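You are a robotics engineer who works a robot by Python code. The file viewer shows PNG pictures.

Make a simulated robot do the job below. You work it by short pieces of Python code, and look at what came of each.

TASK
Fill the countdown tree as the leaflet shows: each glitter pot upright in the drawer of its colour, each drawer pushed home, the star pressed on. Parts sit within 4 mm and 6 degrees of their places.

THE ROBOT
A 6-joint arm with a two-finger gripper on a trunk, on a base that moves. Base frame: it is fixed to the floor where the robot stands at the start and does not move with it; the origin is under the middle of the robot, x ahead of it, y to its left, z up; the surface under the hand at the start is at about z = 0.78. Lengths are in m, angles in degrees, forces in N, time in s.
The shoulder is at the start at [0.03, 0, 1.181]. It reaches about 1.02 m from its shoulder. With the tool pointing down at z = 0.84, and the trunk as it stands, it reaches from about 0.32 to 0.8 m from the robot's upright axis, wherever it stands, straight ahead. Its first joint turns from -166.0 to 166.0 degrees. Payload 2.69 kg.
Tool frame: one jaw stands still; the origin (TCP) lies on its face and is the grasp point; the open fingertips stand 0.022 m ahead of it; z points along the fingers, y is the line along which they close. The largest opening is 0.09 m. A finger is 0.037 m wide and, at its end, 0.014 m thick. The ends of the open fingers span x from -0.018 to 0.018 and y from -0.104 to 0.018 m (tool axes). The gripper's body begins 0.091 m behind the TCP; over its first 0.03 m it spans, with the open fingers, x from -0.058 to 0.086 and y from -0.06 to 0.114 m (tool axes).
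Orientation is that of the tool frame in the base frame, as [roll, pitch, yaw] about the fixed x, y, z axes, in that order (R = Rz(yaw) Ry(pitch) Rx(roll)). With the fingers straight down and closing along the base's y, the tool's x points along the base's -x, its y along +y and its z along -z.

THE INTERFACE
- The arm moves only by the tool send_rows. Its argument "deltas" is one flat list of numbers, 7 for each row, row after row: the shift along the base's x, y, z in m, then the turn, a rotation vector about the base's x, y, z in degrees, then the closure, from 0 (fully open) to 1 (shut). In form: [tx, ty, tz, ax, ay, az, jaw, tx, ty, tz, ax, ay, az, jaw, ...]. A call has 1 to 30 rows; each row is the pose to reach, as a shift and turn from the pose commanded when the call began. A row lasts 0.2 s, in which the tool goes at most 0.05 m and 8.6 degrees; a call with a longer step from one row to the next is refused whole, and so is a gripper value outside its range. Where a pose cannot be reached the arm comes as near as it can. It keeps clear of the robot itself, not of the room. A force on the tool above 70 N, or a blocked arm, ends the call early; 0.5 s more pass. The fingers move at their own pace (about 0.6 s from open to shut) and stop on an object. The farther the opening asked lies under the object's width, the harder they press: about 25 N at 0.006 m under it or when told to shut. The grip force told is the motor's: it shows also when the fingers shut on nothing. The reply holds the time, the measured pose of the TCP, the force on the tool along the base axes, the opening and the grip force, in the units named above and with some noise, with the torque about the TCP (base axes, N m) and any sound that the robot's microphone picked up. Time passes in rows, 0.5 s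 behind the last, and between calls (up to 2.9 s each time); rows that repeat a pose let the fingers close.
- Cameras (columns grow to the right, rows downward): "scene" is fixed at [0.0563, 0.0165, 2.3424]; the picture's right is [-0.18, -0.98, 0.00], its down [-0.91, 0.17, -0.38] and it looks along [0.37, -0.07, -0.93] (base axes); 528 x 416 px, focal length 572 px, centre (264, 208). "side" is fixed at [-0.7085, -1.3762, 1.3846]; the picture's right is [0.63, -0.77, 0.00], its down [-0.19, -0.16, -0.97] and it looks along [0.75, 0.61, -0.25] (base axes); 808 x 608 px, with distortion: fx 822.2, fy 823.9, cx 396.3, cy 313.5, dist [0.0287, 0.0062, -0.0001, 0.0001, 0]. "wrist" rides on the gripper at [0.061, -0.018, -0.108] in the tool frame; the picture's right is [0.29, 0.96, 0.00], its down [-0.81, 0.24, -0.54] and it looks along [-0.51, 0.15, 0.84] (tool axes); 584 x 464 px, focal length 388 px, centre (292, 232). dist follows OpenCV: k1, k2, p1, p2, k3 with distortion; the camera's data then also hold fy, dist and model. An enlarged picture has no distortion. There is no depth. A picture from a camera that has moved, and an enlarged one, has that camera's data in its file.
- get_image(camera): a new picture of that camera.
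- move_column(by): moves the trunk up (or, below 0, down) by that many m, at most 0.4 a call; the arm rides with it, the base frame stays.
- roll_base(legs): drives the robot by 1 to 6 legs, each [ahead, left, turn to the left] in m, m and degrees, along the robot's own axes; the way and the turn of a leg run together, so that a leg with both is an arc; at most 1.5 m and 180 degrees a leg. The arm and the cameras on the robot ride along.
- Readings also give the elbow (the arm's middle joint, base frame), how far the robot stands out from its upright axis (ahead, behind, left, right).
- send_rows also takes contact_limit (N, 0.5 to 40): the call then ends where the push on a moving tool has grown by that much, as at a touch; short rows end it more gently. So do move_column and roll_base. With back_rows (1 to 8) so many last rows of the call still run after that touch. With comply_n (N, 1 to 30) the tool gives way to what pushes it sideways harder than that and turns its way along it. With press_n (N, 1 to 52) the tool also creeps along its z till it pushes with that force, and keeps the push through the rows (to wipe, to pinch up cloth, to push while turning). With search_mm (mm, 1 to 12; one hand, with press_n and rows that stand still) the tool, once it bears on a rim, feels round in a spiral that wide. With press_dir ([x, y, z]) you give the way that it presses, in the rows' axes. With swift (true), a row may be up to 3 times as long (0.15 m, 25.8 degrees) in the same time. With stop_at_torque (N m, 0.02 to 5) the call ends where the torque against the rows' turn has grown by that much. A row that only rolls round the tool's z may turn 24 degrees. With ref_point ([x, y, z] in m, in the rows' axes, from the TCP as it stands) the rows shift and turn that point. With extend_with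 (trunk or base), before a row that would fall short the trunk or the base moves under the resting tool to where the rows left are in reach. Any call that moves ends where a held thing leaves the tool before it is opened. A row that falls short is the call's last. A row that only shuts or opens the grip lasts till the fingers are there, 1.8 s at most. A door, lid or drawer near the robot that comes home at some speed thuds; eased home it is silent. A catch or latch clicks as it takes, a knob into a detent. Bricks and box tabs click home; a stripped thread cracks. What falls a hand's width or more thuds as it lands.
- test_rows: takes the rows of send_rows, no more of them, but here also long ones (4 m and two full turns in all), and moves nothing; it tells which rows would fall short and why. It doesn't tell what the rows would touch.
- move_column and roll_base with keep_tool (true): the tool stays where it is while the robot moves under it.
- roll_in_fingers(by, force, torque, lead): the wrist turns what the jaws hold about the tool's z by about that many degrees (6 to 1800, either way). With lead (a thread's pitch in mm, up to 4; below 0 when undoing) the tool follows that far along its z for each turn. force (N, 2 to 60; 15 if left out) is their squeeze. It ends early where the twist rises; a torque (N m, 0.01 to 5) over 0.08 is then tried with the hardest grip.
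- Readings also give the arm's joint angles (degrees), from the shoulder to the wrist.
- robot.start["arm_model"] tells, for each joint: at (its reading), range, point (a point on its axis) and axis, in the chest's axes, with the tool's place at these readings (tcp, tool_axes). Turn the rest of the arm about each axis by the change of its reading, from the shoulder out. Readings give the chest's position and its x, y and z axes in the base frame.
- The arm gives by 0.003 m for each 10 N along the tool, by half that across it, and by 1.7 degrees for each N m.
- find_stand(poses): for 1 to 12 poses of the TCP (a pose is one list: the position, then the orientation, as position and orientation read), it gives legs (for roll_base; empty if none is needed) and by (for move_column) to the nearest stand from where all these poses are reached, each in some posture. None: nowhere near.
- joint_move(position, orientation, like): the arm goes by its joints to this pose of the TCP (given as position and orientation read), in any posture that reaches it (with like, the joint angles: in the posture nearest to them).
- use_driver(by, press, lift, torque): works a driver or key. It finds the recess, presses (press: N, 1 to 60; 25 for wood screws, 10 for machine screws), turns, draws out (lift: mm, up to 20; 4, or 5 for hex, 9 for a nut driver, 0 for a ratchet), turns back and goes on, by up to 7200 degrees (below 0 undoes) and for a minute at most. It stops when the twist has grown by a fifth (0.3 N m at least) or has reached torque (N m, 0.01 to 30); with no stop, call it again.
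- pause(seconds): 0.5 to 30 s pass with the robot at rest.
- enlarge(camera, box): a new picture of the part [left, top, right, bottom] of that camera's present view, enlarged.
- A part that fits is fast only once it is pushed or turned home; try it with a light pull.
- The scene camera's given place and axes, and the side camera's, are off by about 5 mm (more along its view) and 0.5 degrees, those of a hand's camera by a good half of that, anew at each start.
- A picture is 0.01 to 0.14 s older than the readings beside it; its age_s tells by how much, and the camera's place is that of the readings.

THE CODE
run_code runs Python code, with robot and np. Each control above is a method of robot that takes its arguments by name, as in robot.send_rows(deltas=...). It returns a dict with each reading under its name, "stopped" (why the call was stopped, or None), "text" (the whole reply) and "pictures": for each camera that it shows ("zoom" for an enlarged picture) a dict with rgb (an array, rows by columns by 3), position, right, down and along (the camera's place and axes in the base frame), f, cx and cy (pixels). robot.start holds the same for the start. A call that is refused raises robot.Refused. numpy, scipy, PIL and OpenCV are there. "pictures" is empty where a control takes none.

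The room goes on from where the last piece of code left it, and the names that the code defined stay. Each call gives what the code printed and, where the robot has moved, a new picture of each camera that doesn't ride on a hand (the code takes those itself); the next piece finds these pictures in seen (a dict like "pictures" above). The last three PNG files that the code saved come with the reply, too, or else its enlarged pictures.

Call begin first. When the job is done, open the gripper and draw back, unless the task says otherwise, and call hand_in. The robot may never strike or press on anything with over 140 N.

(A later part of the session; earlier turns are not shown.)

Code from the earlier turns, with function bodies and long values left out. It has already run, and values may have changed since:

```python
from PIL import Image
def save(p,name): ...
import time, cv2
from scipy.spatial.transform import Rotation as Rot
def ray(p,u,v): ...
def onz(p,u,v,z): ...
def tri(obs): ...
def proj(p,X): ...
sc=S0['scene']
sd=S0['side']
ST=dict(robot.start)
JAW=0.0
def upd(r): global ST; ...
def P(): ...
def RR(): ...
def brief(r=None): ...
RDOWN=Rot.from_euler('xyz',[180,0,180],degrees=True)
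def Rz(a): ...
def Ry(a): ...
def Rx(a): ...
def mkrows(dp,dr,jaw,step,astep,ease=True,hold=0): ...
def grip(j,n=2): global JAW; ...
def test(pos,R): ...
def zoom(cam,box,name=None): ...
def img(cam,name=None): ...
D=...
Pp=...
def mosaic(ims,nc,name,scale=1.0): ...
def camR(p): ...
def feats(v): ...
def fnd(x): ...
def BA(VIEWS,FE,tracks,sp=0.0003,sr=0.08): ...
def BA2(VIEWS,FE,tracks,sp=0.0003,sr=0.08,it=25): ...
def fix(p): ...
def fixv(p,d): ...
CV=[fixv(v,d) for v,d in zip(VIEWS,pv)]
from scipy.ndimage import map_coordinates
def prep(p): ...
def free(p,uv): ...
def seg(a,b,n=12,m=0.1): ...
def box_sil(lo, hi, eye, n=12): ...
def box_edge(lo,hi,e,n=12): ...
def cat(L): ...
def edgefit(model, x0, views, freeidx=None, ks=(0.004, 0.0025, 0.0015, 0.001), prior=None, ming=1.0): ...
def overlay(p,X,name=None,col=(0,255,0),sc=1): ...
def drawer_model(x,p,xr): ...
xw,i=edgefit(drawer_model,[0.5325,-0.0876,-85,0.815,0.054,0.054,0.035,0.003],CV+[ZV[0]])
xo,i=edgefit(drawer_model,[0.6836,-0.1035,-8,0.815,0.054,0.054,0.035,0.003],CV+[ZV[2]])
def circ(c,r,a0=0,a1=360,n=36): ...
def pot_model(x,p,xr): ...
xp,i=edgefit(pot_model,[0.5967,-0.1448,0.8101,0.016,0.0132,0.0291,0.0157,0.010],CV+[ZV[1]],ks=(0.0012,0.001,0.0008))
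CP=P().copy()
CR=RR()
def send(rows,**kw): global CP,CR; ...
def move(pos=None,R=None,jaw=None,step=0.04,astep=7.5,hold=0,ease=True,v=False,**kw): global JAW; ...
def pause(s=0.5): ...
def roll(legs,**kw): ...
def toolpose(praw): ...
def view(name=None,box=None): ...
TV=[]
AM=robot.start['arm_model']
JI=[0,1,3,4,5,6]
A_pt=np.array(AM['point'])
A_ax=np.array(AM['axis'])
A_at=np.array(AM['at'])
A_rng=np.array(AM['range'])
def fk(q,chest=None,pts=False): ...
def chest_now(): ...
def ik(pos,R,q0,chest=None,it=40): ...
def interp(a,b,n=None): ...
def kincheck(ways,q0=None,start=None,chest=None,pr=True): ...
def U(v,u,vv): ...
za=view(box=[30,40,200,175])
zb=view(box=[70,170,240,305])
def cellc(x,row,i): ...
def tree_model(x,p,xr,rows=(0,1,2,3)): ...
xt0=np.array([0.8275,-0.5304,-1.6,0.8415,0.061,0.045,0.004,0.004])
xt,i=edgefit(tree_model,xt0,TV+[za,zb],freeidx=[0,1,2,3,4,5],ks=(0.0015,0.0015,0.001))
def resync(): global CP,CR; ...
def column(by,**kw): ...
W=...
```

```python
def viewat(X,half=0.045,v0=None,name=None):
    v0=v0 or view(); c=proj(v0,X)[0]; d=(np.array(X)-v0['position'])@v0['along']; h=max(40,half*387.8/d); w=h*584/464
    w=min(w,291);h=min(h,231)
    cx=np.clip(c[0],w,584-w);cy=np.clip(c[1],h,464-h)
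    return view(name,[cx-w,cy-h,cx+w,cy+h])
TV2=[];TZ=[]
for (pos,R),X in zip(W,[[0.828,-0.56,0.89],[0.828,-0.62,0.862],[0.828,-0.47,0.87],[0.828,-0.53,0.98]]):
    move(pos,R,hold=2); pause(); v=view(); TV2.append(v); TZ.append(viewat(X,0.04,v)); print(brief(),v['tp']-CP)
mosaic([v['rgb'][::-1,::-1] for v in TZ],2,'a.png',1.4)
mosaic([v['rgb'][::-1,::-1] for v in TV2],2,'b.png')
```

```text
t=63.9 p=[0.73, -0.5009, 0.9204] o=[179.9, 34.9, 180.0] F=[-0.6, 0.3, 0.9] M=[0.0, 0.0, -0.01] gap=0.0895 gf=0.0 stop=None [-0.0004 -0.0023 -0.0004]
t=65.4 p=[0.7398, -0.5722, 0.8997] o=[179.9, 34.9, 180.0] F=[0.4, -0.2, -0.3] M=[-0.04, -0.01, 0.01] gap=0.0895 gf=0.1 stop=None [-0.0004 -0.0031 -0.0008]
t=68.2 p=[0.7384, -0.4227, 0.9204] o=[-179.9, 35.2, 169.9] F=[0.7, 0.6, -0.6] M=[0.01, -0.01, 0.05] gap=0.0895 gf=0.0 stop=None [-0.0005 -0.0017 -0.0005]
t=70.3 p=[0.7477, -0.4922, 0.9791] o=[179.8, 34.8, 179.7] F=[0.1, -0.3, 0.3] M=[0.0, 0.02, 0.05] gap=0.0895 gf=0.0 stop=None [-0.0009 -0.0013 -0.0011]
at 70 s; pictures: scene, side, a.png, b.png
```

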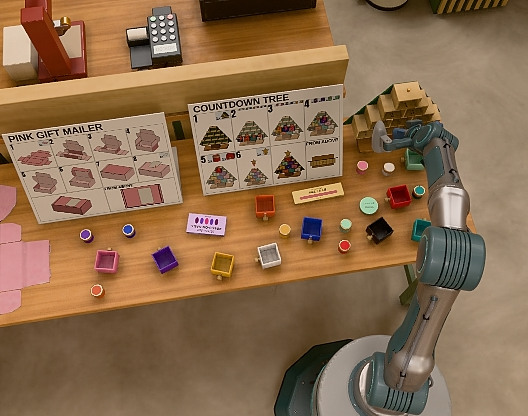

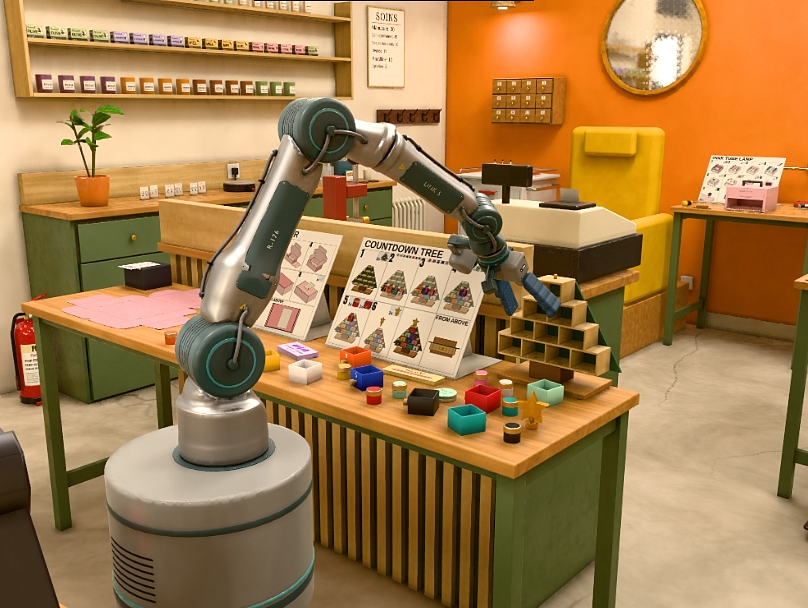

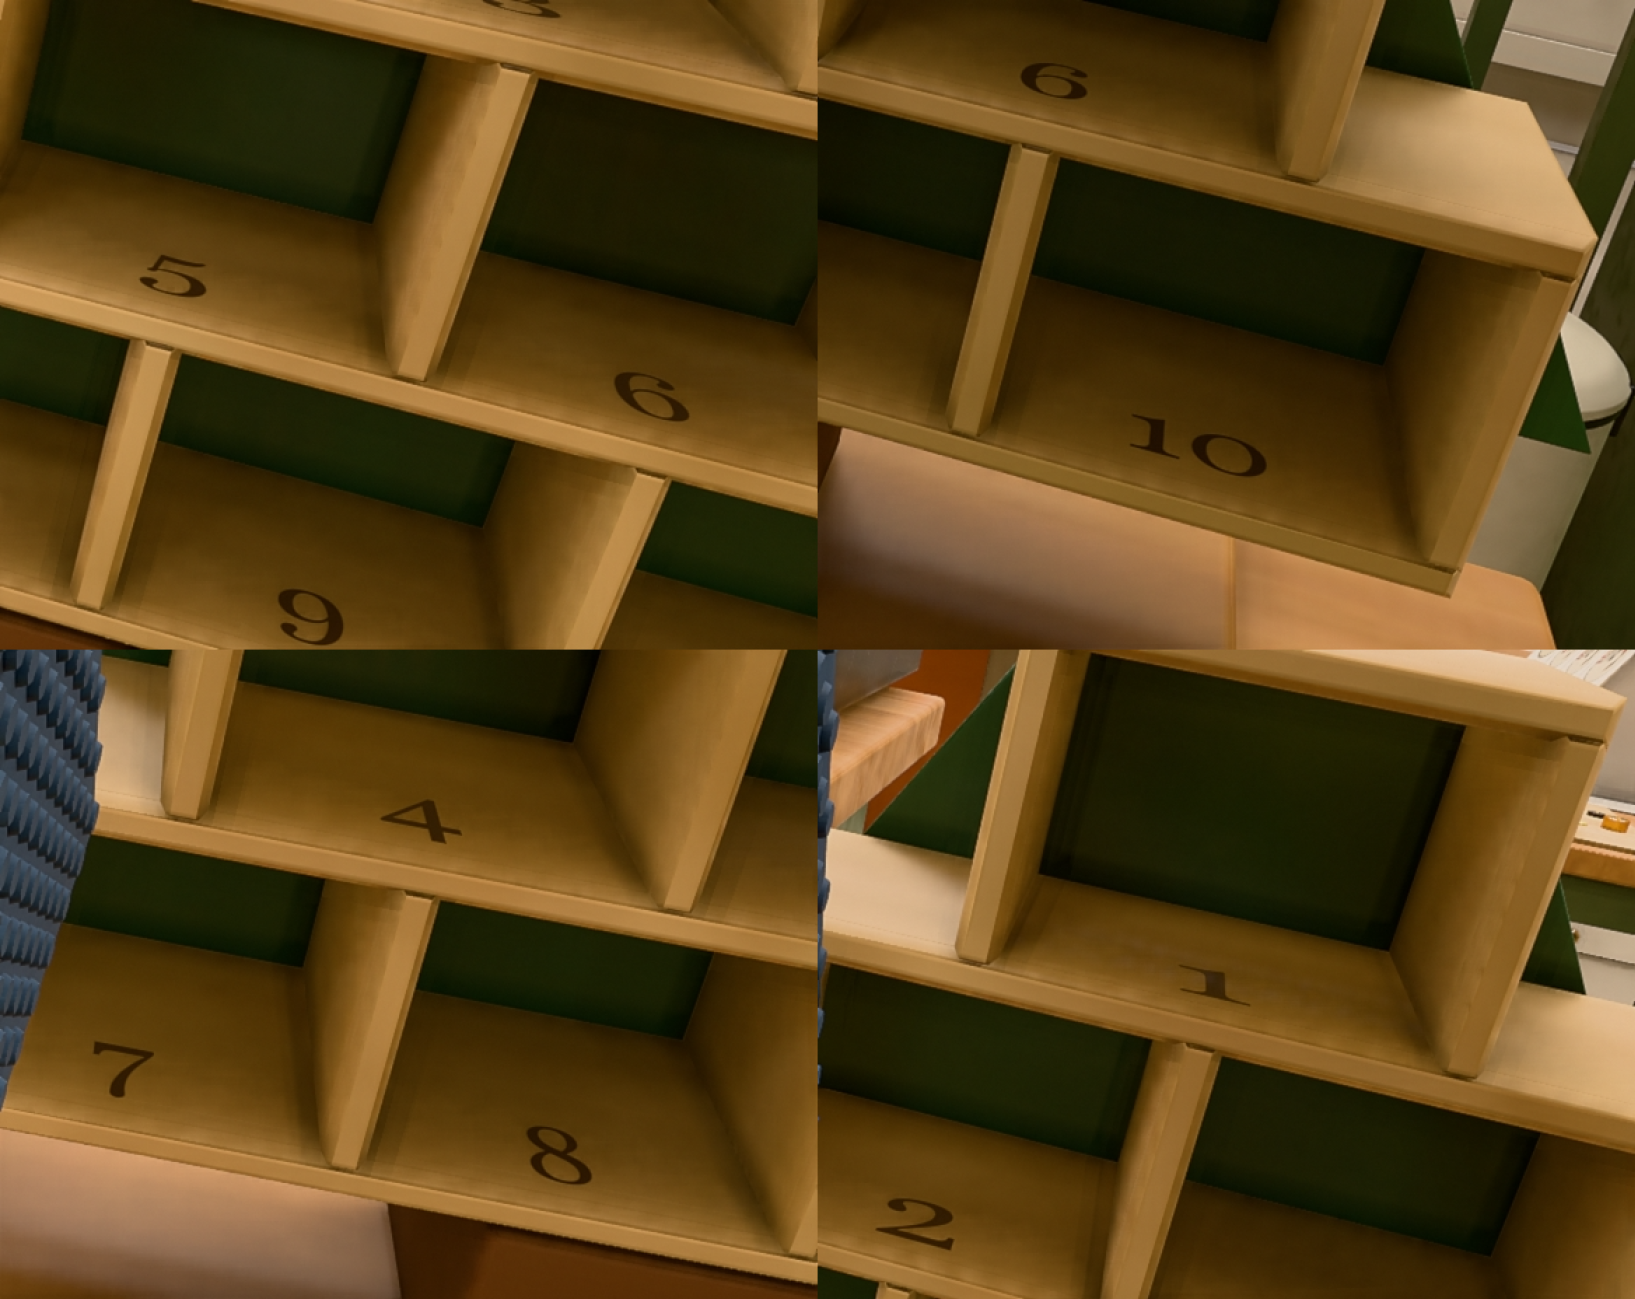

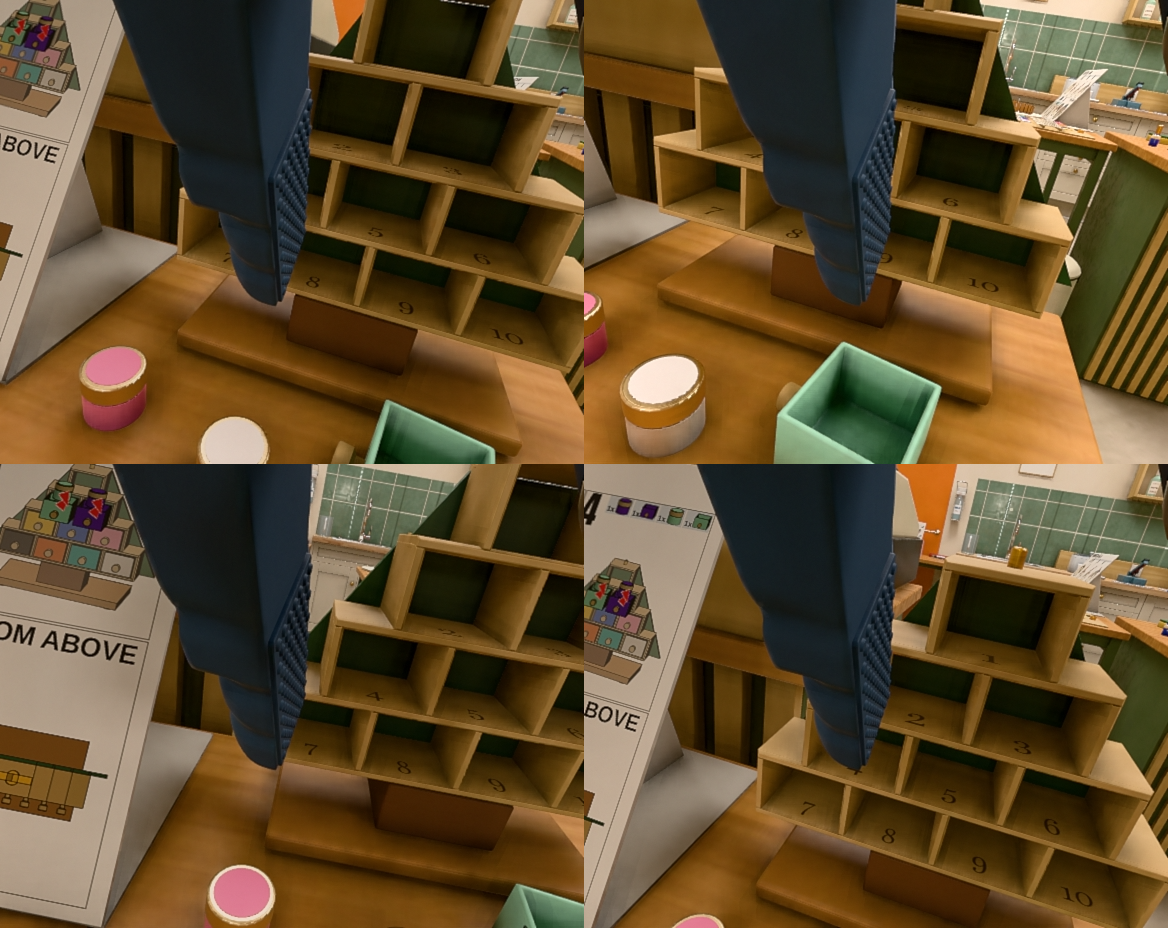

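```python
FILLED=set()
def tree_model2(x,p,xr):
    # x: x0,y0,yaw,z0,pw,ph,tw,tb,D
    def edges(x):
        x0,y0,yaw,z0,pw,ph,tw,tb,D=x; L=[];meta=[]
        for r in range(4):
            zf=z0+r*ph; zc=zf+ph-tb
            for i in range(4-r):
                if (r,i) in FILLED: continue
                c=cellc(x,r,i); a=c-(pw-tw)/2; b=c+(pw-tw)/2
                for d,o in ((0.0015,D),(D,0.0015)):
                    for e in (seg([d,a,zf],[d,b,zf],10,0.05),seg([d,a,zc],[d,b,zc],10,0.05),seg([d,a,zf],[d,a,zc],10,0.05),seg([d,b,zf],[d,b,zc],10,0.05)):
                        L.append(e); meta+= [(o,a,b,zf,zc)]*10
        return (*cat(L),np.array(meta))
    key=(id(p),xr.tobytes(),len(FILLED))
    if key not in VC:
        X,T,m=edges(xr); eye=Rz(xr[2]).inv().apply(p['position']-[xr[0],xr[1],0])
        Q=eye+(X-eye)*((m[:,0]-eye[0])/(X[:,0]-eye[0]))[:,None]; g=0.002
        VC[key]=(Q[:,1]>m[:,1]+g)&(Q[:,1]<m[:,2]-g)&(Q[:,2]>m[:,3]+g)&(Q[:,2]<m[:,4]-g)
    kx=(x.tobytes(),len(FILLED))
    if VC.get('k')!=kx: VC['k']=kx; VC['e']=edges(x)
    X,T,_=VC['e']; vis=VC[key]; R=Rz(x[2])
    if vis.sum()==0: vis=vis.copy(); vis[0]=True
    return R.apply(X[vis])+[x[0],x[1],0],R.apply(T[vis])
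VC={}
xt0=np.array([0.8275,-0.5304,-1.6,0.840,0.061,0.0455,0.0045,0.0045,0.055])
t0=time.time()
xt,i=edgefit(tree_model2,xt0,TV2+TZ,ks=(0.004,0.003,0.002,0.001)); print(xt,i,time.time()-t0)
xt_b,i=edgefit(tree_model2,xt,TV,ks=(0.002,0.001)); print(xt_b,i)
for v,z in zip(TV2,TZ):
    print(edgefit(tree_model2,xt,[v,z],freeidx=[0,1,2,3],ks=(0.0015,0.001)))
mosaic([overlay(v,tree_model2(xt,v,xt)[0])[::-1,::-1] for v in TZ],2,'a.png',1.3)
```

```text
[ 0.8316 -0.5314 -1.866   0.8377  0.0617  0.0454  0.0064  0.0062  0.0535] {'n': 784, 'med': 0.17, 'inl': 0.91} 4.346956729888916
[ 0.8274 -0.5307 -1.7559  0.8401  0.0605  0.0448  0.006   0.0061  0.0531] {'n': 871, 'med': 0.312, 'inl': 0.69}
(array([ 0.8309, -0.5318, -1.6467,  0.8377,  0.0617,  0.0454,  0.0064,  0.0062,  0.0535]), {'n': 261, 'med': 0.054, 'inl': 1.0})
(array([ 0.8319, -0.5308, -1.7647,  0.8377,  0.0617,  0.0454,  0.0064,  0.0062,  0.0535]), {'n': 136, 'med': 0.056, 'inl': 1.0})
(array([ 0.8323, -0.5317, -1.8213,  0.8377,  0.0617,  0.0454,  0.0064,  0.0062,  0.0535]), {'n': 220, 'med': 0.111, 'inl': 0.99})
(array([ 0.8317, -0.5299, -1.73  ,  0.8377,  0.0617,  0.0454,  0.0064,  0.0062,  0.0535]), {'n': 205, 'med': 0.061, 'inl': 1.0})
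at 70 s; pictures: a.png
```

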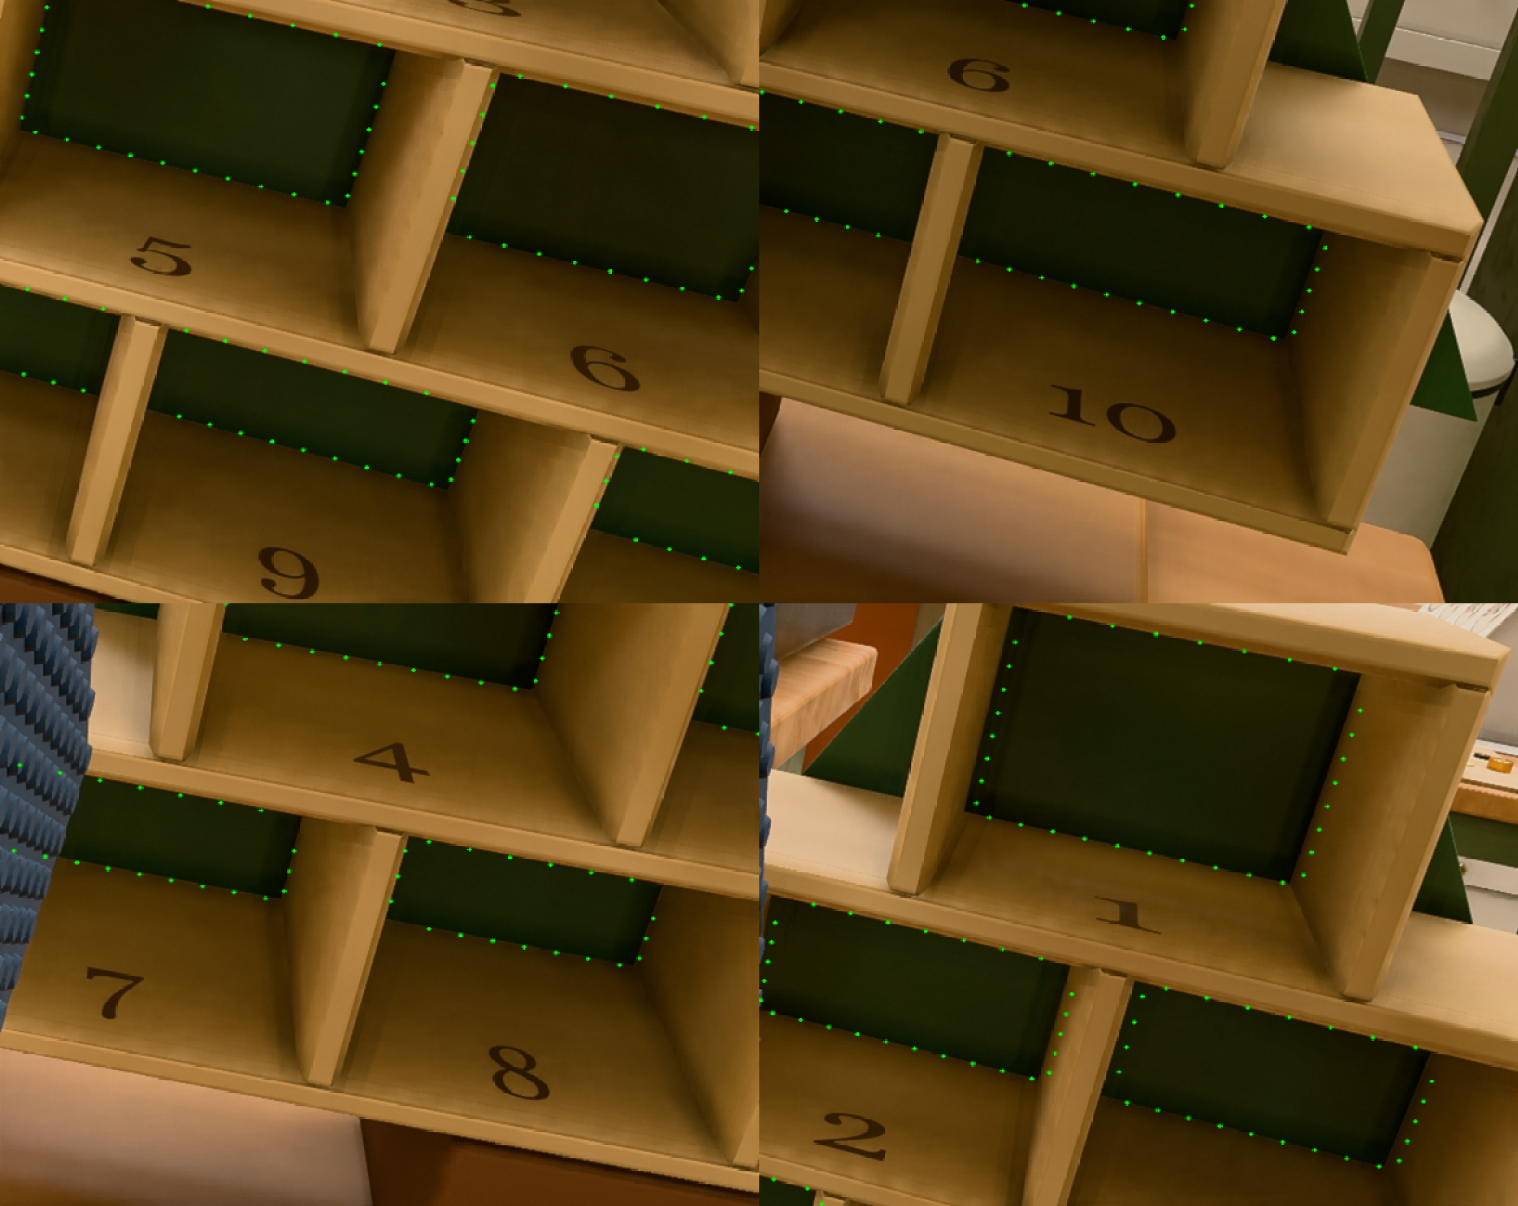

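```python
ZT=0.7803; DH=0.0375; DW=0.0534; PH=0.0297; PR=0.0158
XT=np.array([0.831,-0.531,-1.76,0.838,0.0613,0.0452,0.0062,0.0062,0.0535])
DR={};POT={}
KN={'mint':(403,161.5),'red':(388,200),'black':(370,238),'teal':(425,218),'blue':(310,241),'white':(257,259),'orange':(266,219),'yellow':(219,277),'purple':(160,249),'pink':(113,250)}
bias=np.array([0.0065,-0.002,0])
for k,(u,v) in D.items():
    c=onz(sc,u,v,0.812)+bias; kn=onz(sc,*KN[k],0.795)+bias; d=c-kn
    DR[k]=np.array([c[0],c[1],np.degrees(np.arctan2(d[1],d[0]))])
for k,(u,v) in Pp.items(): POT[k]=(onz(sc,u,v,0.807)+bias)[:2]
DR['white']=xw[:3].copy(); DR['orange']=xo[:3].copy(); POT['yellow']=xp[:2].copy()
def dvec(d): return np.array([d[0],d[1],d[2],ZT+DH,DW,DW,DH,0.0027])
def pvec(p,z=ZT+PH): return np.array([p[0],p[1],z,0.0157,0.0133,0.029,0.0158,0.0115])
def drawer_sil(x,p,xr):
    X,T=drawer_model(x,p,xr); return X[:-32],T[:-32]
def escore(p,X,T):
    uv=proj(p,X); t=proj(p,X+T*1e-4)-uv; t/=np.linalg.norm(t,axis=1)[:,None]+1e-12; n=np.stack([-t[:,1],t[:,0]],1)
    ok=free(p,uv); lab=prep(p); w=max(1.5,0.0012*p['f']/np.median((X-p['position'])@p['along']))
    if ok.sum()==0: return 0
    a=uv[ok]+n[ok]*w-0.5;b=uv[ok]-n[ok]*w-0.5
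    g=np.stack([map_coordinates(lab[...,c],[a[:,1],a[:,0]],order=1,mode='nearest')-map_coordinates(lab[...,c],[b[:,1],b[:,0]],order=1,mode='nearest') for c in range(3)],1)
    return np.minimum(np.linalg.norm(g,axis=1),25).sum()
def fit_drawer(d,views,search=None):
    x=dvec(d)
    if search:
        best=(-1,x)
        for da in np.arange(-search[1],search[1]+0.1,5):
            y=x.copy(); y[2]+=da; M=[drawer_sil(y,p,y) for p in views]
            for dx in np.arange(-search[0],search[0]+1e-6,0.002):
                for dy in np.arange(-search[0],search[0]+1e-6,0.002):
                    s=sum(escore(p,X+[dx,dy,0],T) for p,(X,T) in zip(views,M))
                    if s>best[0]: best=(s,y+np.r_[dx,dy,np.zeros(6)])
        x=best[1]
    x,i=edgefit(drawer_sil,x,views,freeidx=[0,1,2],ks=(0.0025,0.0015,0.001)); return x[:3],i
def fit_pot(q,views,search=None,z=ZT+PH,model=None):
    model=model or pot_model; x=pvec(q,z)
    if search:
        best=(-1,x); M=[model(x,p,x) for p in views]
        for dx in np.arange(-search,search+1e-6,0.001):
            for dy in np.arange(-search,search+1e-6,0.001):
                s=sum(escore(p,X+[dx,dy,0],T) for p,(X,T) in zip(views,M))
                if s>best[0]: best=(s,x+np.r_[dx,dy,np.zeros(6)])
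        x=best[1]
    x,i=edgefit(model,x,views,freeidx=[0,1],ks=(0.0012,0.0008)); return x[:2],i
W=[([0.66,-0.46,1.0],Ry(10)*RDOWN),([0.55,-0.50,1.0],Ry(5)*RDOWN),([0.55,-0.32,1.0],Ry(5)*RDOWN)]
ok,_=kincheck(W); SV=[]
if ok:
    for pos,R in W: move(pos,R,hold=2); SV.append(view())
for k in ['mint','red','black','teal','blue']:
    DR[k],i=fit_drawer(DR[k],SV,(0.006,20)); print(k,DR[k],i)
for k in ['white','teal','black','pink','mint','red']:
    POT[k],i=fit_pot(POT[k],SV,0.006); print(k,POT[k],i)
def allpts(p):
    return np.vstack([drawer_sil(dvec(d),p,dvec(d))[0] for d in DR.values()]+[pot_model(pvec(q),p,pvec(q))[0][:36:2] for q in POT.values()])
mosaic([overlay(v,allpts(v))[::-1,::-1] for v in SV],3,'a.png')
```

```text
kin [ 0.66 -0.46  1.  ] [ 15.  29.   0.  79.  -3.  81. -14.] min j6 32 margin 34 err 0.0000 
   kin [ 0.55 -0.5   1.  ] [ 24.  14.   0. 102.  -2.  69. -23.] min j6 69 margin 36 err 0.0000 
   kin [ 0.55 -0.32  1.  ] [  2.   9.   0. 109.  -0.  67.  -2.] min j6 67 margin 38 err 0.0000 
mint [  0.7496  -0.5772 -99.9475] {'n': 144, 'med': 0.409, 'inl': 0.63}
red [  0.6399  -0.4948 -87.4992] {'n': 147, 'med': 0.364, 'inl': 0.63}
black [  0.5487  -0.4119 -66.0597] {'n': 178, 'med': 0.466, 'inl': 0.54}
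teal [  0.5234  -0.5354 155.53  ] {'n': 77, 'med': 0.047, 'inl': 0.88}
blue [  0.5891  -0.2228 -19.3198] {'n': 139, 'med': 0.183, 'inl': 0.86}
white [ 0.7337 -0.4896] {'n': 237, 'med': 0.572, 'inl': 0.53}
teal [ 0.6448 -0.5567] {'n': 160, 'med': 0.404, 'inl': 0.63}
black [ 0.5308 -0.6317] {'n': 81, 'med': 0.182, 'inl': 0.91}
pink [ 0.7536 -0.4124] {'n': 82, 'med': 0.23, 'inl': 0.84}
mint [ 0.5828 -0.3218] {'n': 241, 'med': 0.561, 'inl': 0.51}
red [ 0.5201 -0.305 ] {'n': 159, 'med': 0.259, 'inl': 0.7}
at 76 s; pictures: scene, side, a.png
```

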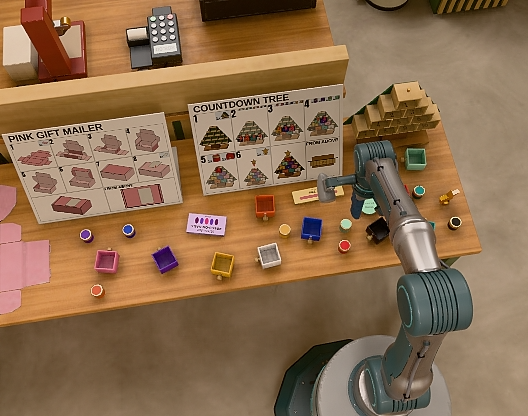

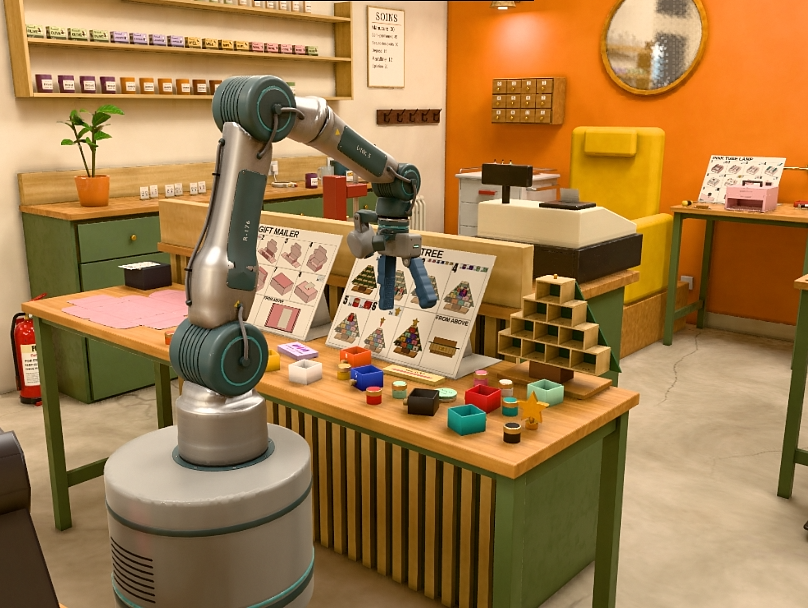

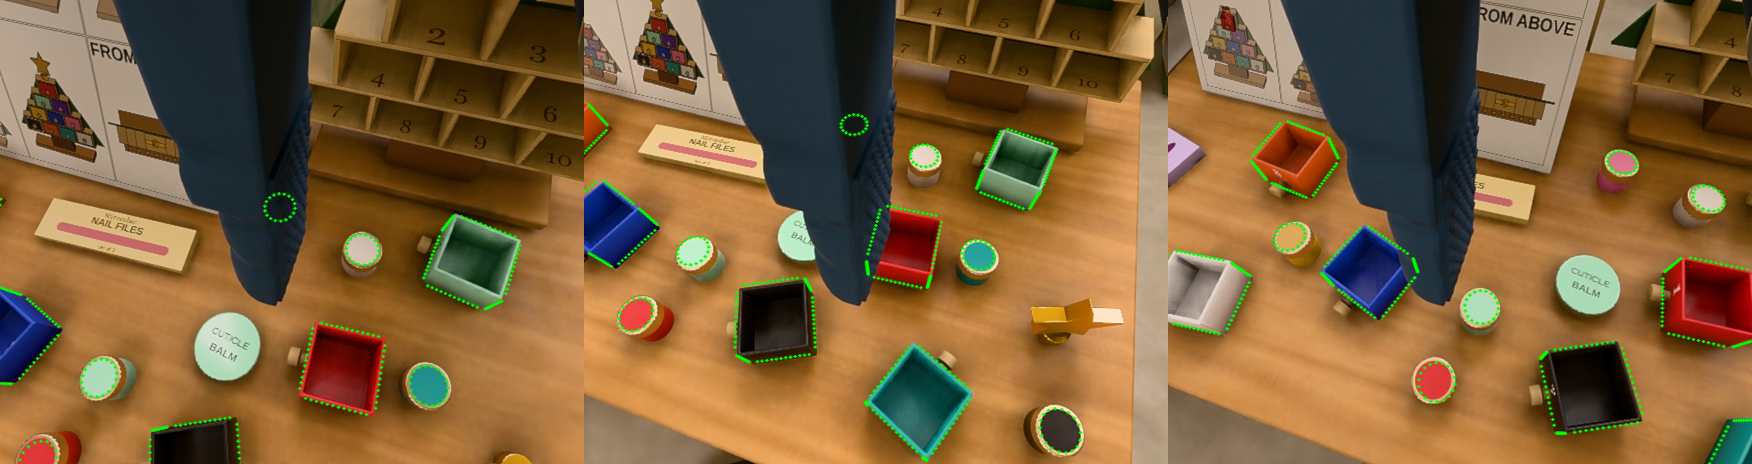

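```python
print('star base',onz(*U(SV[1],1052-584,331),0.79),'star top',tri([U(SV[1],1087-584,311),(sd,533.5,392)]),tri([(sc,452,192),(sd,533.5,392)]))
print('balm',onz(*U(SV[0],228,345),0.796),onz(*U(SV[2],1588-1168,285),0.796))
print('files',[onz(*U(SV[0],u,v),0.792)[:2] for u,v in [(50,198),(199,228),(187,272),(35,233)]])
print('presson',[onz(CV[2],u,v,0.799)[:2] for u,v in [(432,117),(428,196)]],[onz(CV[5],u,v,0.799)[:2] for u,v in [(513,331),(479,378),(409,260)]])
print('tree base',[onz(*U(TV2[1],u-584,v),0.795) for u,v in [(659,285),(990,385)]])
print('leaflet BR',onz(*U(SV[2],1551-1168,171),0.782))
def obb(c,half,R=Rot.identity()): return (np.array(c,float),np.array(half,float),R.as_matrix())
STAR=np.array([0.592,-0.622])
def treeR(): return Rz(XT[2])
def T2W(p): return treeR().apply(p)+[XT[0],XT[1],0]
def obstacles():
    O={'table':obb([0.68,0.2,ZT-0.05],[0.245,0.92,0.05])}
    for k,d in DR.items():
        R=Rz(d[2]); c=np.array([d[0],d[1],ZT+DH/2])
        O['d_'+k]=obb(c,[DW/2,DW/2,DH/2],R); O['k_'+k]=obb(c+R.apply([-DW/2-0.007,0,0]),[0.007,0.0072,0.0072],R)
    for k,q in POT.items(): O['p_'+k]=('cyl',np.array([q[0],q[1],ZT+PH/2]),PR,PH/2)
    if STAR is not None: O['star']=('cyl',np.array([STAR[0],STAR[1],ZT+0.04]),0.036,0.042)
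    O['balm']=('cyl',np.array([0.63,-0.402,ZT+0.008]),0.026,0.009)
    O['files']=obb([0.692,-0.272,ZT+0.006],[0.022,0.073,0.007],Rz(0))
    O['presson']=obb([0.652,0.075,ZT+0.01],[0.035,0.055,0.011],Rz(-12))
    Rl=Ry(29)
    O['leaflet']=obb([0.822,-0.147,0.913],[0.004,0.215,0.152],Rl)
    O['mailer']=obb([0.822,0.335,0.913],[0.006,0.215,0.152],Rl)
    O['counter']=obb([1.2,0.4,0.5],[0.27,0.82,0.59])
    O['treebase']=obb(T2W([0.045,0,ZT+0.008]),[0.062,0.097,0.009],treeR())
    for r in range(4):
        O['tree%d'%r]=obb(T2W([0.028,0,XT[3]+r*XT[5]+XT[5]/2-XT[7]/2]),[0.028,(4-r)*XT[4]/2+XT[6]/2,XT[5]/2+XT[7]/2],treeR())
    O['treeback']=obb(T2W([0.056,0,0.92]),[0.003,0.15,0.09],treeR())
    for (r,i) in FILLED:
        O['tk%d%d'%(r,i)]=obb(T2W([-0.007,cellc(XT,r,i),XT[3]+r*XT[5]+DH/2]),[0.007,0.0072,0.0072],treeR())
    return O
def sdist(o,X):
    if isinstance(o[0],str):
        d=X-o[1]; q=np.stack([np.hypot(d[:,0],d[:,1])-o[2],abs(d[:,2])-o[3]],1)
    else: q=abs((X-o[0])@o[2])-o[1]
    return np.linalg.norm(np.maximum(q,0),axis=1)+np.minimum(q.max(1),0)
def boxpts(lo,hi,h):
    g=[np.linspace(a,b,max(2,int(np.ceil((b-a)/h))+1)) for a,b in zip(lo,hi)]
    G=np.stack(np.meshgrid(*g,indexing='ij'),-1).reshape(-1,3)
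    return G[(np.isclose(G,lo)|np.isclose(G,hi)).any(1)]
GC={}
def gripper(gap):
    gap=round(gap,3)
    if gap in GC: return GC[gap]
    G={'fix':np.vstack([boxpts([-0.0185,0,-0.03],[0.0185,0.018,0.022],0.004),boxpts([-0.0185,0,-0.091],[0.0185,0.022,-0.03],0.008)])}
    a=np.arcsin((gap+0.009-0.043)/0.0897); R=Rot.from_euler('x',a)
    G['mov']=R.apply(np.vstack([boxpts([-0.0185,-0.02,0.0],[0.0185,0.009,0.094],0.005),boxpts([-0.0185,-0.005,0.094],[0.0185,0.005,0.0987],0.005)]))+[0,-0.043,-0.083]
    G['body']=boxpts([-0.032,-0.062,-0.14],[0.032,0.032,-0.091],0.012)
    G['cam']=boxpts([0.03,-0.036,-0.14],[0.086,0.002,-0.091],0.01)
    G['hous']=np.vstack([boxpts([-0.058,0.064,-0.14],[0.058,0.118,-0.082],0.012),boxpts([-0.015,0.03,-0.185],[0.015,0.11,-0.14],0.015)])
    G['wrist']=boxpts([-0.045,-0.05,-0.29],[0.045,0.05,-0.14],0.02)
    GC[gap]=G; return G
def clear(pos,R,gap,skip=(),O=None,extra=None,top=3):
    O=O or obstacles(); out=[]; G=dict(gripper(gap))
    if extra is not None: G['held']=extra
    for gk,pts in G.items():
        X=R.apply(pts)+pos
        for k,o in O.items():
            if k in skip or (gk,k) in skip: continue
            out.append((round(float(sdist(o,X).min())*1000,1),gk,k))
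    return sorted(out)[:top]
def pathclear(ways,gap,skip=(),extra=None,start=None):
    O=obstacles(); cur=start or (CP,CR); res=[]
    for w in ways:
        res.append(min(clear(p,R,gap,skip,O,extra,1)[0] for p,R in interp(cur,w[:2]))); cur=w[:2]
    return res
ZPOT=ZT+PH+0.003   # TCP height for a pot: its top 3 mm ahead of the TCP
def potpose(q,yaw,z=ZPOT,side=0.0015):
    R=Rz(yaw)*RDOWN; return np.array([q[0],q[1],z])+R.apply([0,PR+side,0]),R
for yaw in range(-120,121,20):
    print(yaw,clear(*potpose(POT['white'],yaw),0.044,skip=('p_white','table')))
```

```text
star base [ 0.604  -0.6273  0.79  ] star top (array([ 0.6072, -0.6319,  0.8503]), [0.0044, 0.0044]) (array([ 0.6058, -0.6325,  0.8508]), [0.0046, 0.0046])
balm [ 0.6325 -0.4044  0.796 ] [ 0.6297 -0.4018  0.796 ]
files [array([ 0.715 , -0.1894]), array([ 0.7228, -0.3427]), array([ 0.681 , -0.3478]), array([ 0.6784, -0.1943])]
presson [array([0.6106, 0.0292]), array([0.6657, 0.0085])] [array([0.6519, 0.1272]), array([0.6971, 0.1112]), array([0.6162, 0.022 ])]
tree base [array([ 0.8094, -0.4246,  0.795 ]), array([ 0.8081, -0.6383,  0.795 ])]
leaflet BR [ 0.7478 -0.3513  0.782 ]
-120 [(-21.8, 'hous', 'tree1'), (-20.7, 'hous', 'tree3'), (-20.6, 'hous', 'tree2')]
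-100 [(-21.8, 'hous', 'tree1'), (-20.8, 'hous', 'tree3'), (-20.6, 'hous', 'tree2')]
-80 [(-21.8, 'hous', 'tree1'), (-20.6, 'hous', 'tree2'), (7.2, 'hous', 'treeback')]
-60 [(-21.8, 'hous', 'tree1'), (-19.5, 'hous', 'tree2'), (5.9, 'hous', 'treeback')]
-40 [(-10.7, 'hous', 'tree1'), (3.3, 'hous', 'tree2'), (9.9, 'hous', 'leaflet')]
-20 [(-1.6, 'mov', 'd_mint'), (9.8, 'hous', 'leaflet'), (12.2, 'mov', 'k_mint')]
0 [(-2.0, 'mov', 'k_mint'), (0.8, 'mov', 'd_mint'), (13.8, 'hous', 'leaflet')]
20 [(-1.6, 'mov', 'k_mint'), (-1.0, 'mov', 'd_mint'), (24.7, 'fix', 'p_pink')]
40 [(-2.0, 'mov', 'k_mint'), (6.6, 'mov', 'd_mint'), (31.1, 'fix', 'd_red')]
60 [(8.7, 'mov', 'k_mint'), (20.2, 'mov', 'd_mint'), (24.6, 'mov', 'treebase')]
80 [(24.3, 'mov', 'k_mint'), (24.6, 'mov', 'treebase'), (28.8, 'fix', 'd_red')]
100 [(24.1, 'mov', 'treebase'), (29.9, 'fix', 'd_red'), (34.5, 'mov', 'k_mint')]
120 [(22.6, 'mov', 'p_pink'), (25.3, 'mov', 'treebase'), (27.4, 'fix', 'd_red')]
at 76 s; pictures: none, as the robot has not moved
```

```python
STAR=np.array([0.604,-0.627])
_ob=obstacles
def obstacles():
    O=_ob()
    O['files']=obb([0.699,-0.269,ZT+0.006],[0.022,0.078,0.007],Rz(2))
    O['presson']=obb([0.656,0.068,ZT+0.01],[0.032,0.055,0.011],Rz(-19))
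    O['treebase']=obb(T2W([0.04,0,ZT+0.008]),[0.062,0.108,0.009],treeR())
    return O
def J(gap): return float(np.clip(1-gap/0.09,0,1))
def go(ways,gap=None,skip=(),extra=None,minc=3,step=0.035,astep=7.5,force=False,**kw):
    g=0.09*(1-JAW) if gap is None else gap
    ok,qs=kincheck(ways,pr=False); pc=pathclear(ways,max(g,ST['finger_gap']),skip,extra)
    if (not ok or min(pc)[0]<minc) and not force:
        kincheck(ways); print('clear',pc); raise RuntimeError('path not ok')
    for w in ways:
        r=move(w[0],w[1],jaw=None if gap is None else J(gap),step=step,astep=astep,**kw)
        if r['stopped']: raise RuntimeError('stopped')
    return min(pc)
def rel(v,pos,R=None):
    # command that takes the tool to pos, as judged from view v taken at the present command
    return CP+(np.array(pos)-v['tp'])
def hover_pot(k,yaw,h=0.05,zs=0.93):
    p,R=potpose(POT[k],yaw)
    print(go([(np.r_[CP[:2],max(CP[2],zs)],CR),(np.r_[p[:2],zs],R),(p+[0,0,h],R)],gap=0.044))
    pause(); v=view(); z=viewat([*POT[k],ZT+PH-0.008],0.03,v)
    q,i=fit_pot(POT[k],[z],0.005); print('pot',k,q,i,'moved',q-POT[k],'tp-CP',z['tp']-CP); POT[k]=q
    mosaic([v['rgb'][::-1,::-1],overlay(z,pot_model(pvec(q),z,pvec(q))[0])[::-1,::-1]],2,'a.png')
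    return v,z
v,z=hover_pot('white',90)
Xf=np.vstack([seg([0.0185,0,-0.04],[0.0185,0,0.022],20,0)[0],seg([-0.0185,0,-0.04],[-0.0185,0,0.022],20,0)[0],seg([-0.0185,0,0.022],[0.0185,0,0.022],10,0)[0],seg([0.0185,0.014,0.022],[0.0185,0,0.022],5,0)[0]])
zf=view(box=[220,130,400,272]); Image.fromarray(overlay(zf,zf['tR'].apply(Xf)+zf['tp'],sc=1.5)[::-1,::-1]).save('b.png')
```

```text
kin [ 0.55 -0.32  1.  ] [  2.   9.   0. 109.  -0.  67.  -2.] min j6 67 margin 38 err 0.0000 
   kin [ 0.716 -0.49   0.93 ] [  17.   36.    0.   79.   -0.   65. -107.] min j6 64 margin 39 err 0.0000 
   kin [ 0.716 -0.49   0.863] [  17.   39.    0.   83.   -0.   57. -107.] min j6 57 margin 51 err 0.0000 
clear [(166.5, 'fix', 'p_mint'), (-1.1, 'mov', 'tree2'), (-1.1, 'mov', 'tree1')]
Traceback (most recent call last):
  File "code23", line 29, in <module>
    v,z=hover_pot('white',90)
        ~~~~~~~~~^^^^^^^^^^^^
  File "code23", line 24, in hover_pot
    print(go([(np.r_[CP[:2],max(CP[2],zs)],CR),(np.r_[p[:2],zs],R),(p+[0,0,h],R)],gap=0.044))
          ~~^^^^^^^^^^^^^^^^^^^^^^^^^^^^^^^^^^^^^^^^^^^^^^^^^^^^^^^^^^^^^^^^^^^^^^^^^^^^^^^^
  File "code23", line 14, in go
    kincheck(ways); print('clear',pc); raise RuntimeError('path not ok')
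                                       ^^^^^^^^^^^^^^^^^^^^^^^^^^^^^^^^^
RuntimeError: path not ok
at 76 s; pictures: none, as the robot has not moved
```

```python
def go(ways,gap=None,skip=(),extra=None,minc=3,step=0.035,astep=7.5,force=False,**kw):
    if gap is not None and abs(J(gap)-JAW)>1e-3: grip(J(gap))
    ok,qs=kincheck(ways,pr=False); pc=pathclear(ways,ST['finger_gap'],skip,extra)
    if (not ok or min(pc)[0]<minc) and not force:
        kincheck(ways); print('clear',pc); raise RuntimeError('path not ok')
    for w in ways:
        if np.linalg.norm(np.array(w[0])-CP)<1e-4 and (w[1]*CR.inv()).magnitude()<1e-3: continue
        r=move(w[0],w[1],step=step,astep=astep,**kw)
        if r['stopped']: raise RuntimeError('stopped')
    return min(pc)
v,z=hover_pot('white',90)
Xf=np.vstack([seg([0.0185,0,-0.04],[0.0185,0,0.022],20,0)[0],seg([-0.0185,0,-0.04],[-0.0185,0,0.022],20,0)[0],seg([-0.0185,0,0.022],[0.0185,0,0.022],10,0)[0],seg([0.0185,0.014,0.022],[0.0185,0,0.022],5,0)[0]])
zf=view(box=[220,130,400,272]); Image.fromarray(overlay(zf,zf['tR'].apply(Xf)+zf['tp'],sc=1.5)[::-1,::-1]).save('b.png')
print(brief())
```

```text
(31.0, 'fix', 'p_white')
numpy/_core/fromnumeric.py:3860: RuntimeWarning: Mean of empty slice.
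  return _methods._mean(a, axis=axis, dtype=dtype,
numpy/_core/_methods.py:144: RuntimeWarning: invalid value encountered in scalar divide
  ret = ret.dtype.type(ret / rcount)
code12:64: RuntimeWarning: Mean of empty slice.
  return x,dict(n=len(r),med=round(float(np.median(abs(r))),3),inl=round(float((abs(r)<0.6).mean()),2))
pot white [ 0.7387 -0.4886] {'n': 0, 'med': nan, 'inl': nan} moved [0.005 0.001] tp-CP [ 0.0011  0.0004 -0.0016]
t=83.8 p=[0.7182, -0.4901, 0.8628] o=[-179.9, 0.1, -90.1] F=[0.1, 0.1, -0.3] M=[-0.01, 0.02, 0.02] gap=0.0436 gf=0.1 stop=None
at 84 s; pictures: scene, side, a.png, b.png
```

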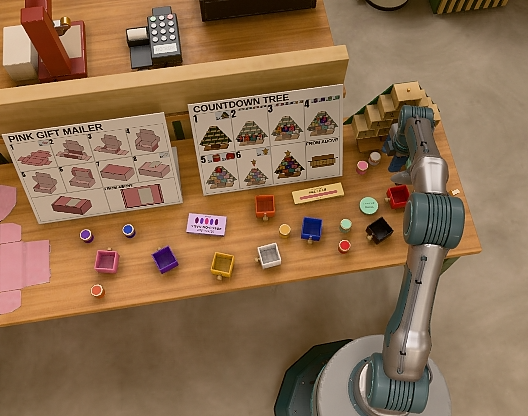

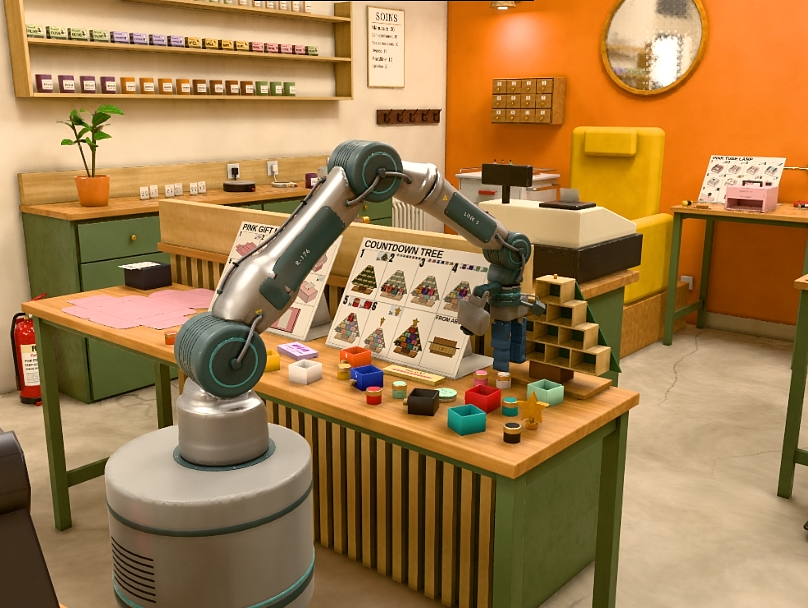

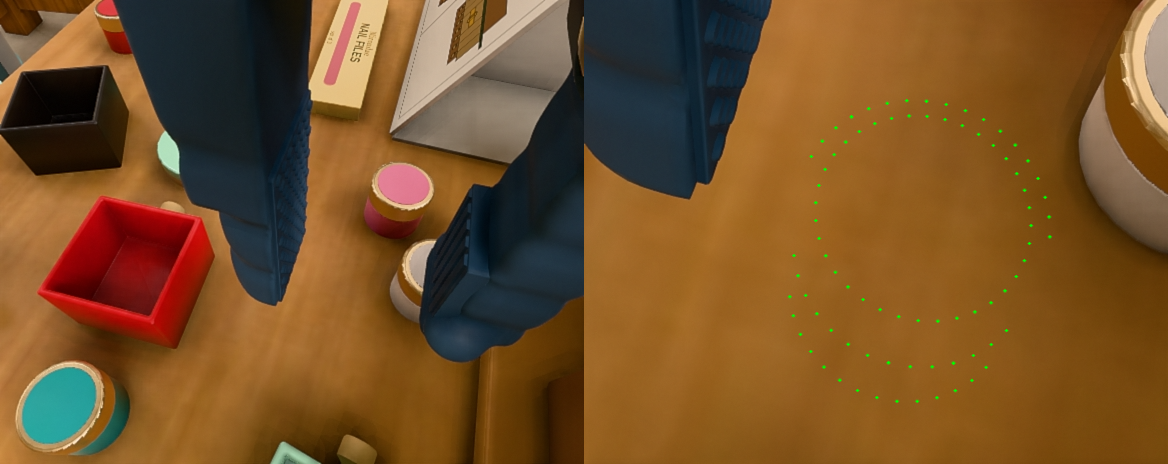

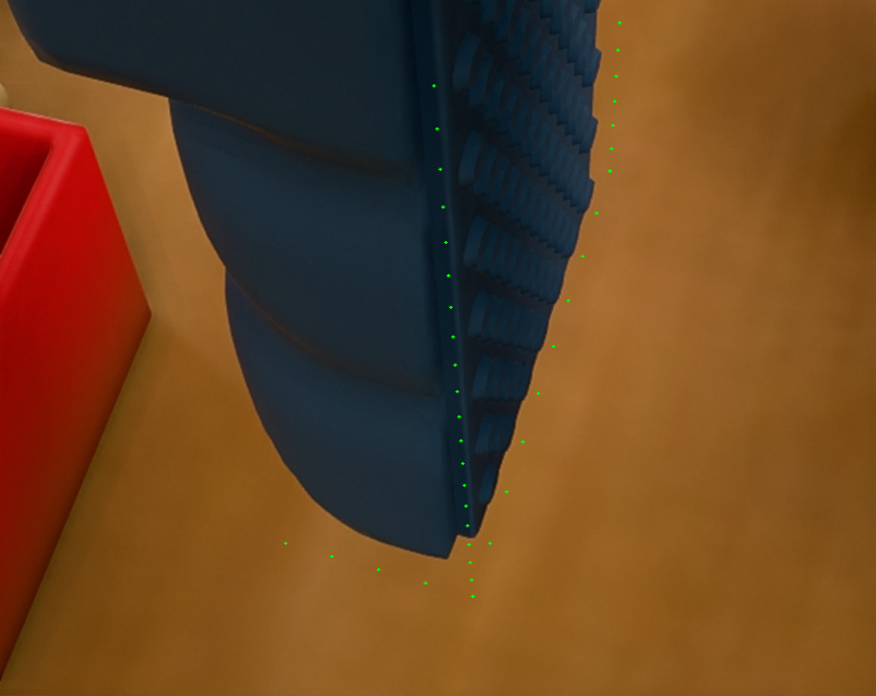

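```python
print(onz(seen['scene'],375,157,0.807)+bias)
POT['white']=(onz(seen['scene'],375,157,0.807)+bias)[:2]
go([([0.70,-0.46,0.95],CR)])
grip(0); v=view()
q,i=fit_pot(POT['white'],[v],0.008); print(q,i); POT['white']=q
q,i=fit_pot(POT['pink'],[v],0.004); print(q,i,POT['pink']); POT['pink']=q
grip(J(0.044))
Image.fromarray(overlay(v,allpts(v),sc=1.5)[::-1,::-1]).save('a.png')
go([([0.56,-0.36,1.02],Rz(45)*RDOWN)])
s2=img('scene'); d=np.abs(s2['rgb'].astype(int)-sc['rgb'].astype(int)).max(2)
mosaic([sc['rgb'][70:320],s2['rgb'][70:320],np.stack([np.clip(d*3,0,255)]*3,-1)[70:320]],1,'b.png',1.6)
for yaw in range(-120,181,20):
    print(yaw,clear(*potpose(POT['white'],yaw),0.044,skip=('p_white','table')))
```

```text
[ 0.7772 -0.4564  0.807 ]
[ 0.7756 -0.4583] {'n': 80, 'med': 0.081, 'inl': 0.9}
[ 0.7534 -0.4139] {'n': 81, 'med': 0.097, 'inl': 0.98} [ 0.7536 -0.4124]
-120 [(-21.8, 'hous', 'tree1'), (-20.8, 'hous', 'tree3'), (-20.6, 'hous', 'tree2')]
-100 [(-21.8, 'hous', 'tree1'), (-20.6, 'hous', 'tree2'), (-7.7, 'wrist', 'tree2')]
-80 [(-21.8, 'hous', 'tree1'), (-20.6, 'hous', 'tree2'), (-17.5, 'wrist', 'tree2')]
-60 [(-20.0, 'hous', 'tree1'), (-6.3, 'wrist', 'tree2'), (-4.2, 'fix', 'treebase')]
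-40 [(-3.8, 'hous', 'leaflet'), (-2.9, 'hous', 'treeback'), (-0.8, 'fix', 'treebase')]
-20 [(-3.6, 'hous', 'leaflet'), (1.8, 'fix', 'p_pink'), (7.0, 'fix', 'treebase')]
0 [(-5.9, 'fix', 'p_pink'), (-2.6, 'hous', 'leaflet'), (11.6, 'wrist', 'tree2')]
20 [(-1.6, 'fix', 'p_pink'), (3.2, 'mov', 'treebase'), (3.7, 'wrist', 'tree2')]
40 [(-2.7, 'fix', 'p_pink'), (0.6, 'mov', 'treebase'), (3.9, 'body', 'tree1')]
60 [(-5.0, 'fix', 'p_pink'), (0.1, 'mov', 'treebase'), (2.3, 'mov', 'tree0')]
80 [(0.6, 'mov', 'treebase'), (2.7, 'mov', 'tree0'), (5.7, 'fix', 'p_pink')]
100 [(0.6, 'mov', 'treebase'), (2.2, 'mov', 'tree0'), (7.0, 'mov', 'tree1')]
120 [(-3.6, 'cam', 'tree1'), (-3.6, 'cam', 'tree2'), (0.1, 'mov', 'treebase')]
140 [(-21.6, 'cam', 'tree1'), (-21.0, 'cam', 'tree2'), (0.6, 'mov', 'treebase')]
160 [(-24.4, 'cam', 'tree1'), (-21.0, 'cam', 'tree2'), (1.9, 'mov', 'p_pink')]
180 [(-24.4, 'cam', 'tree1'), (-11.1, 'mov', 'p_pink'), (-10.4, 'cam', 'tree2')]
at 90 s; pictures: scene, side, a.png, b.png
```

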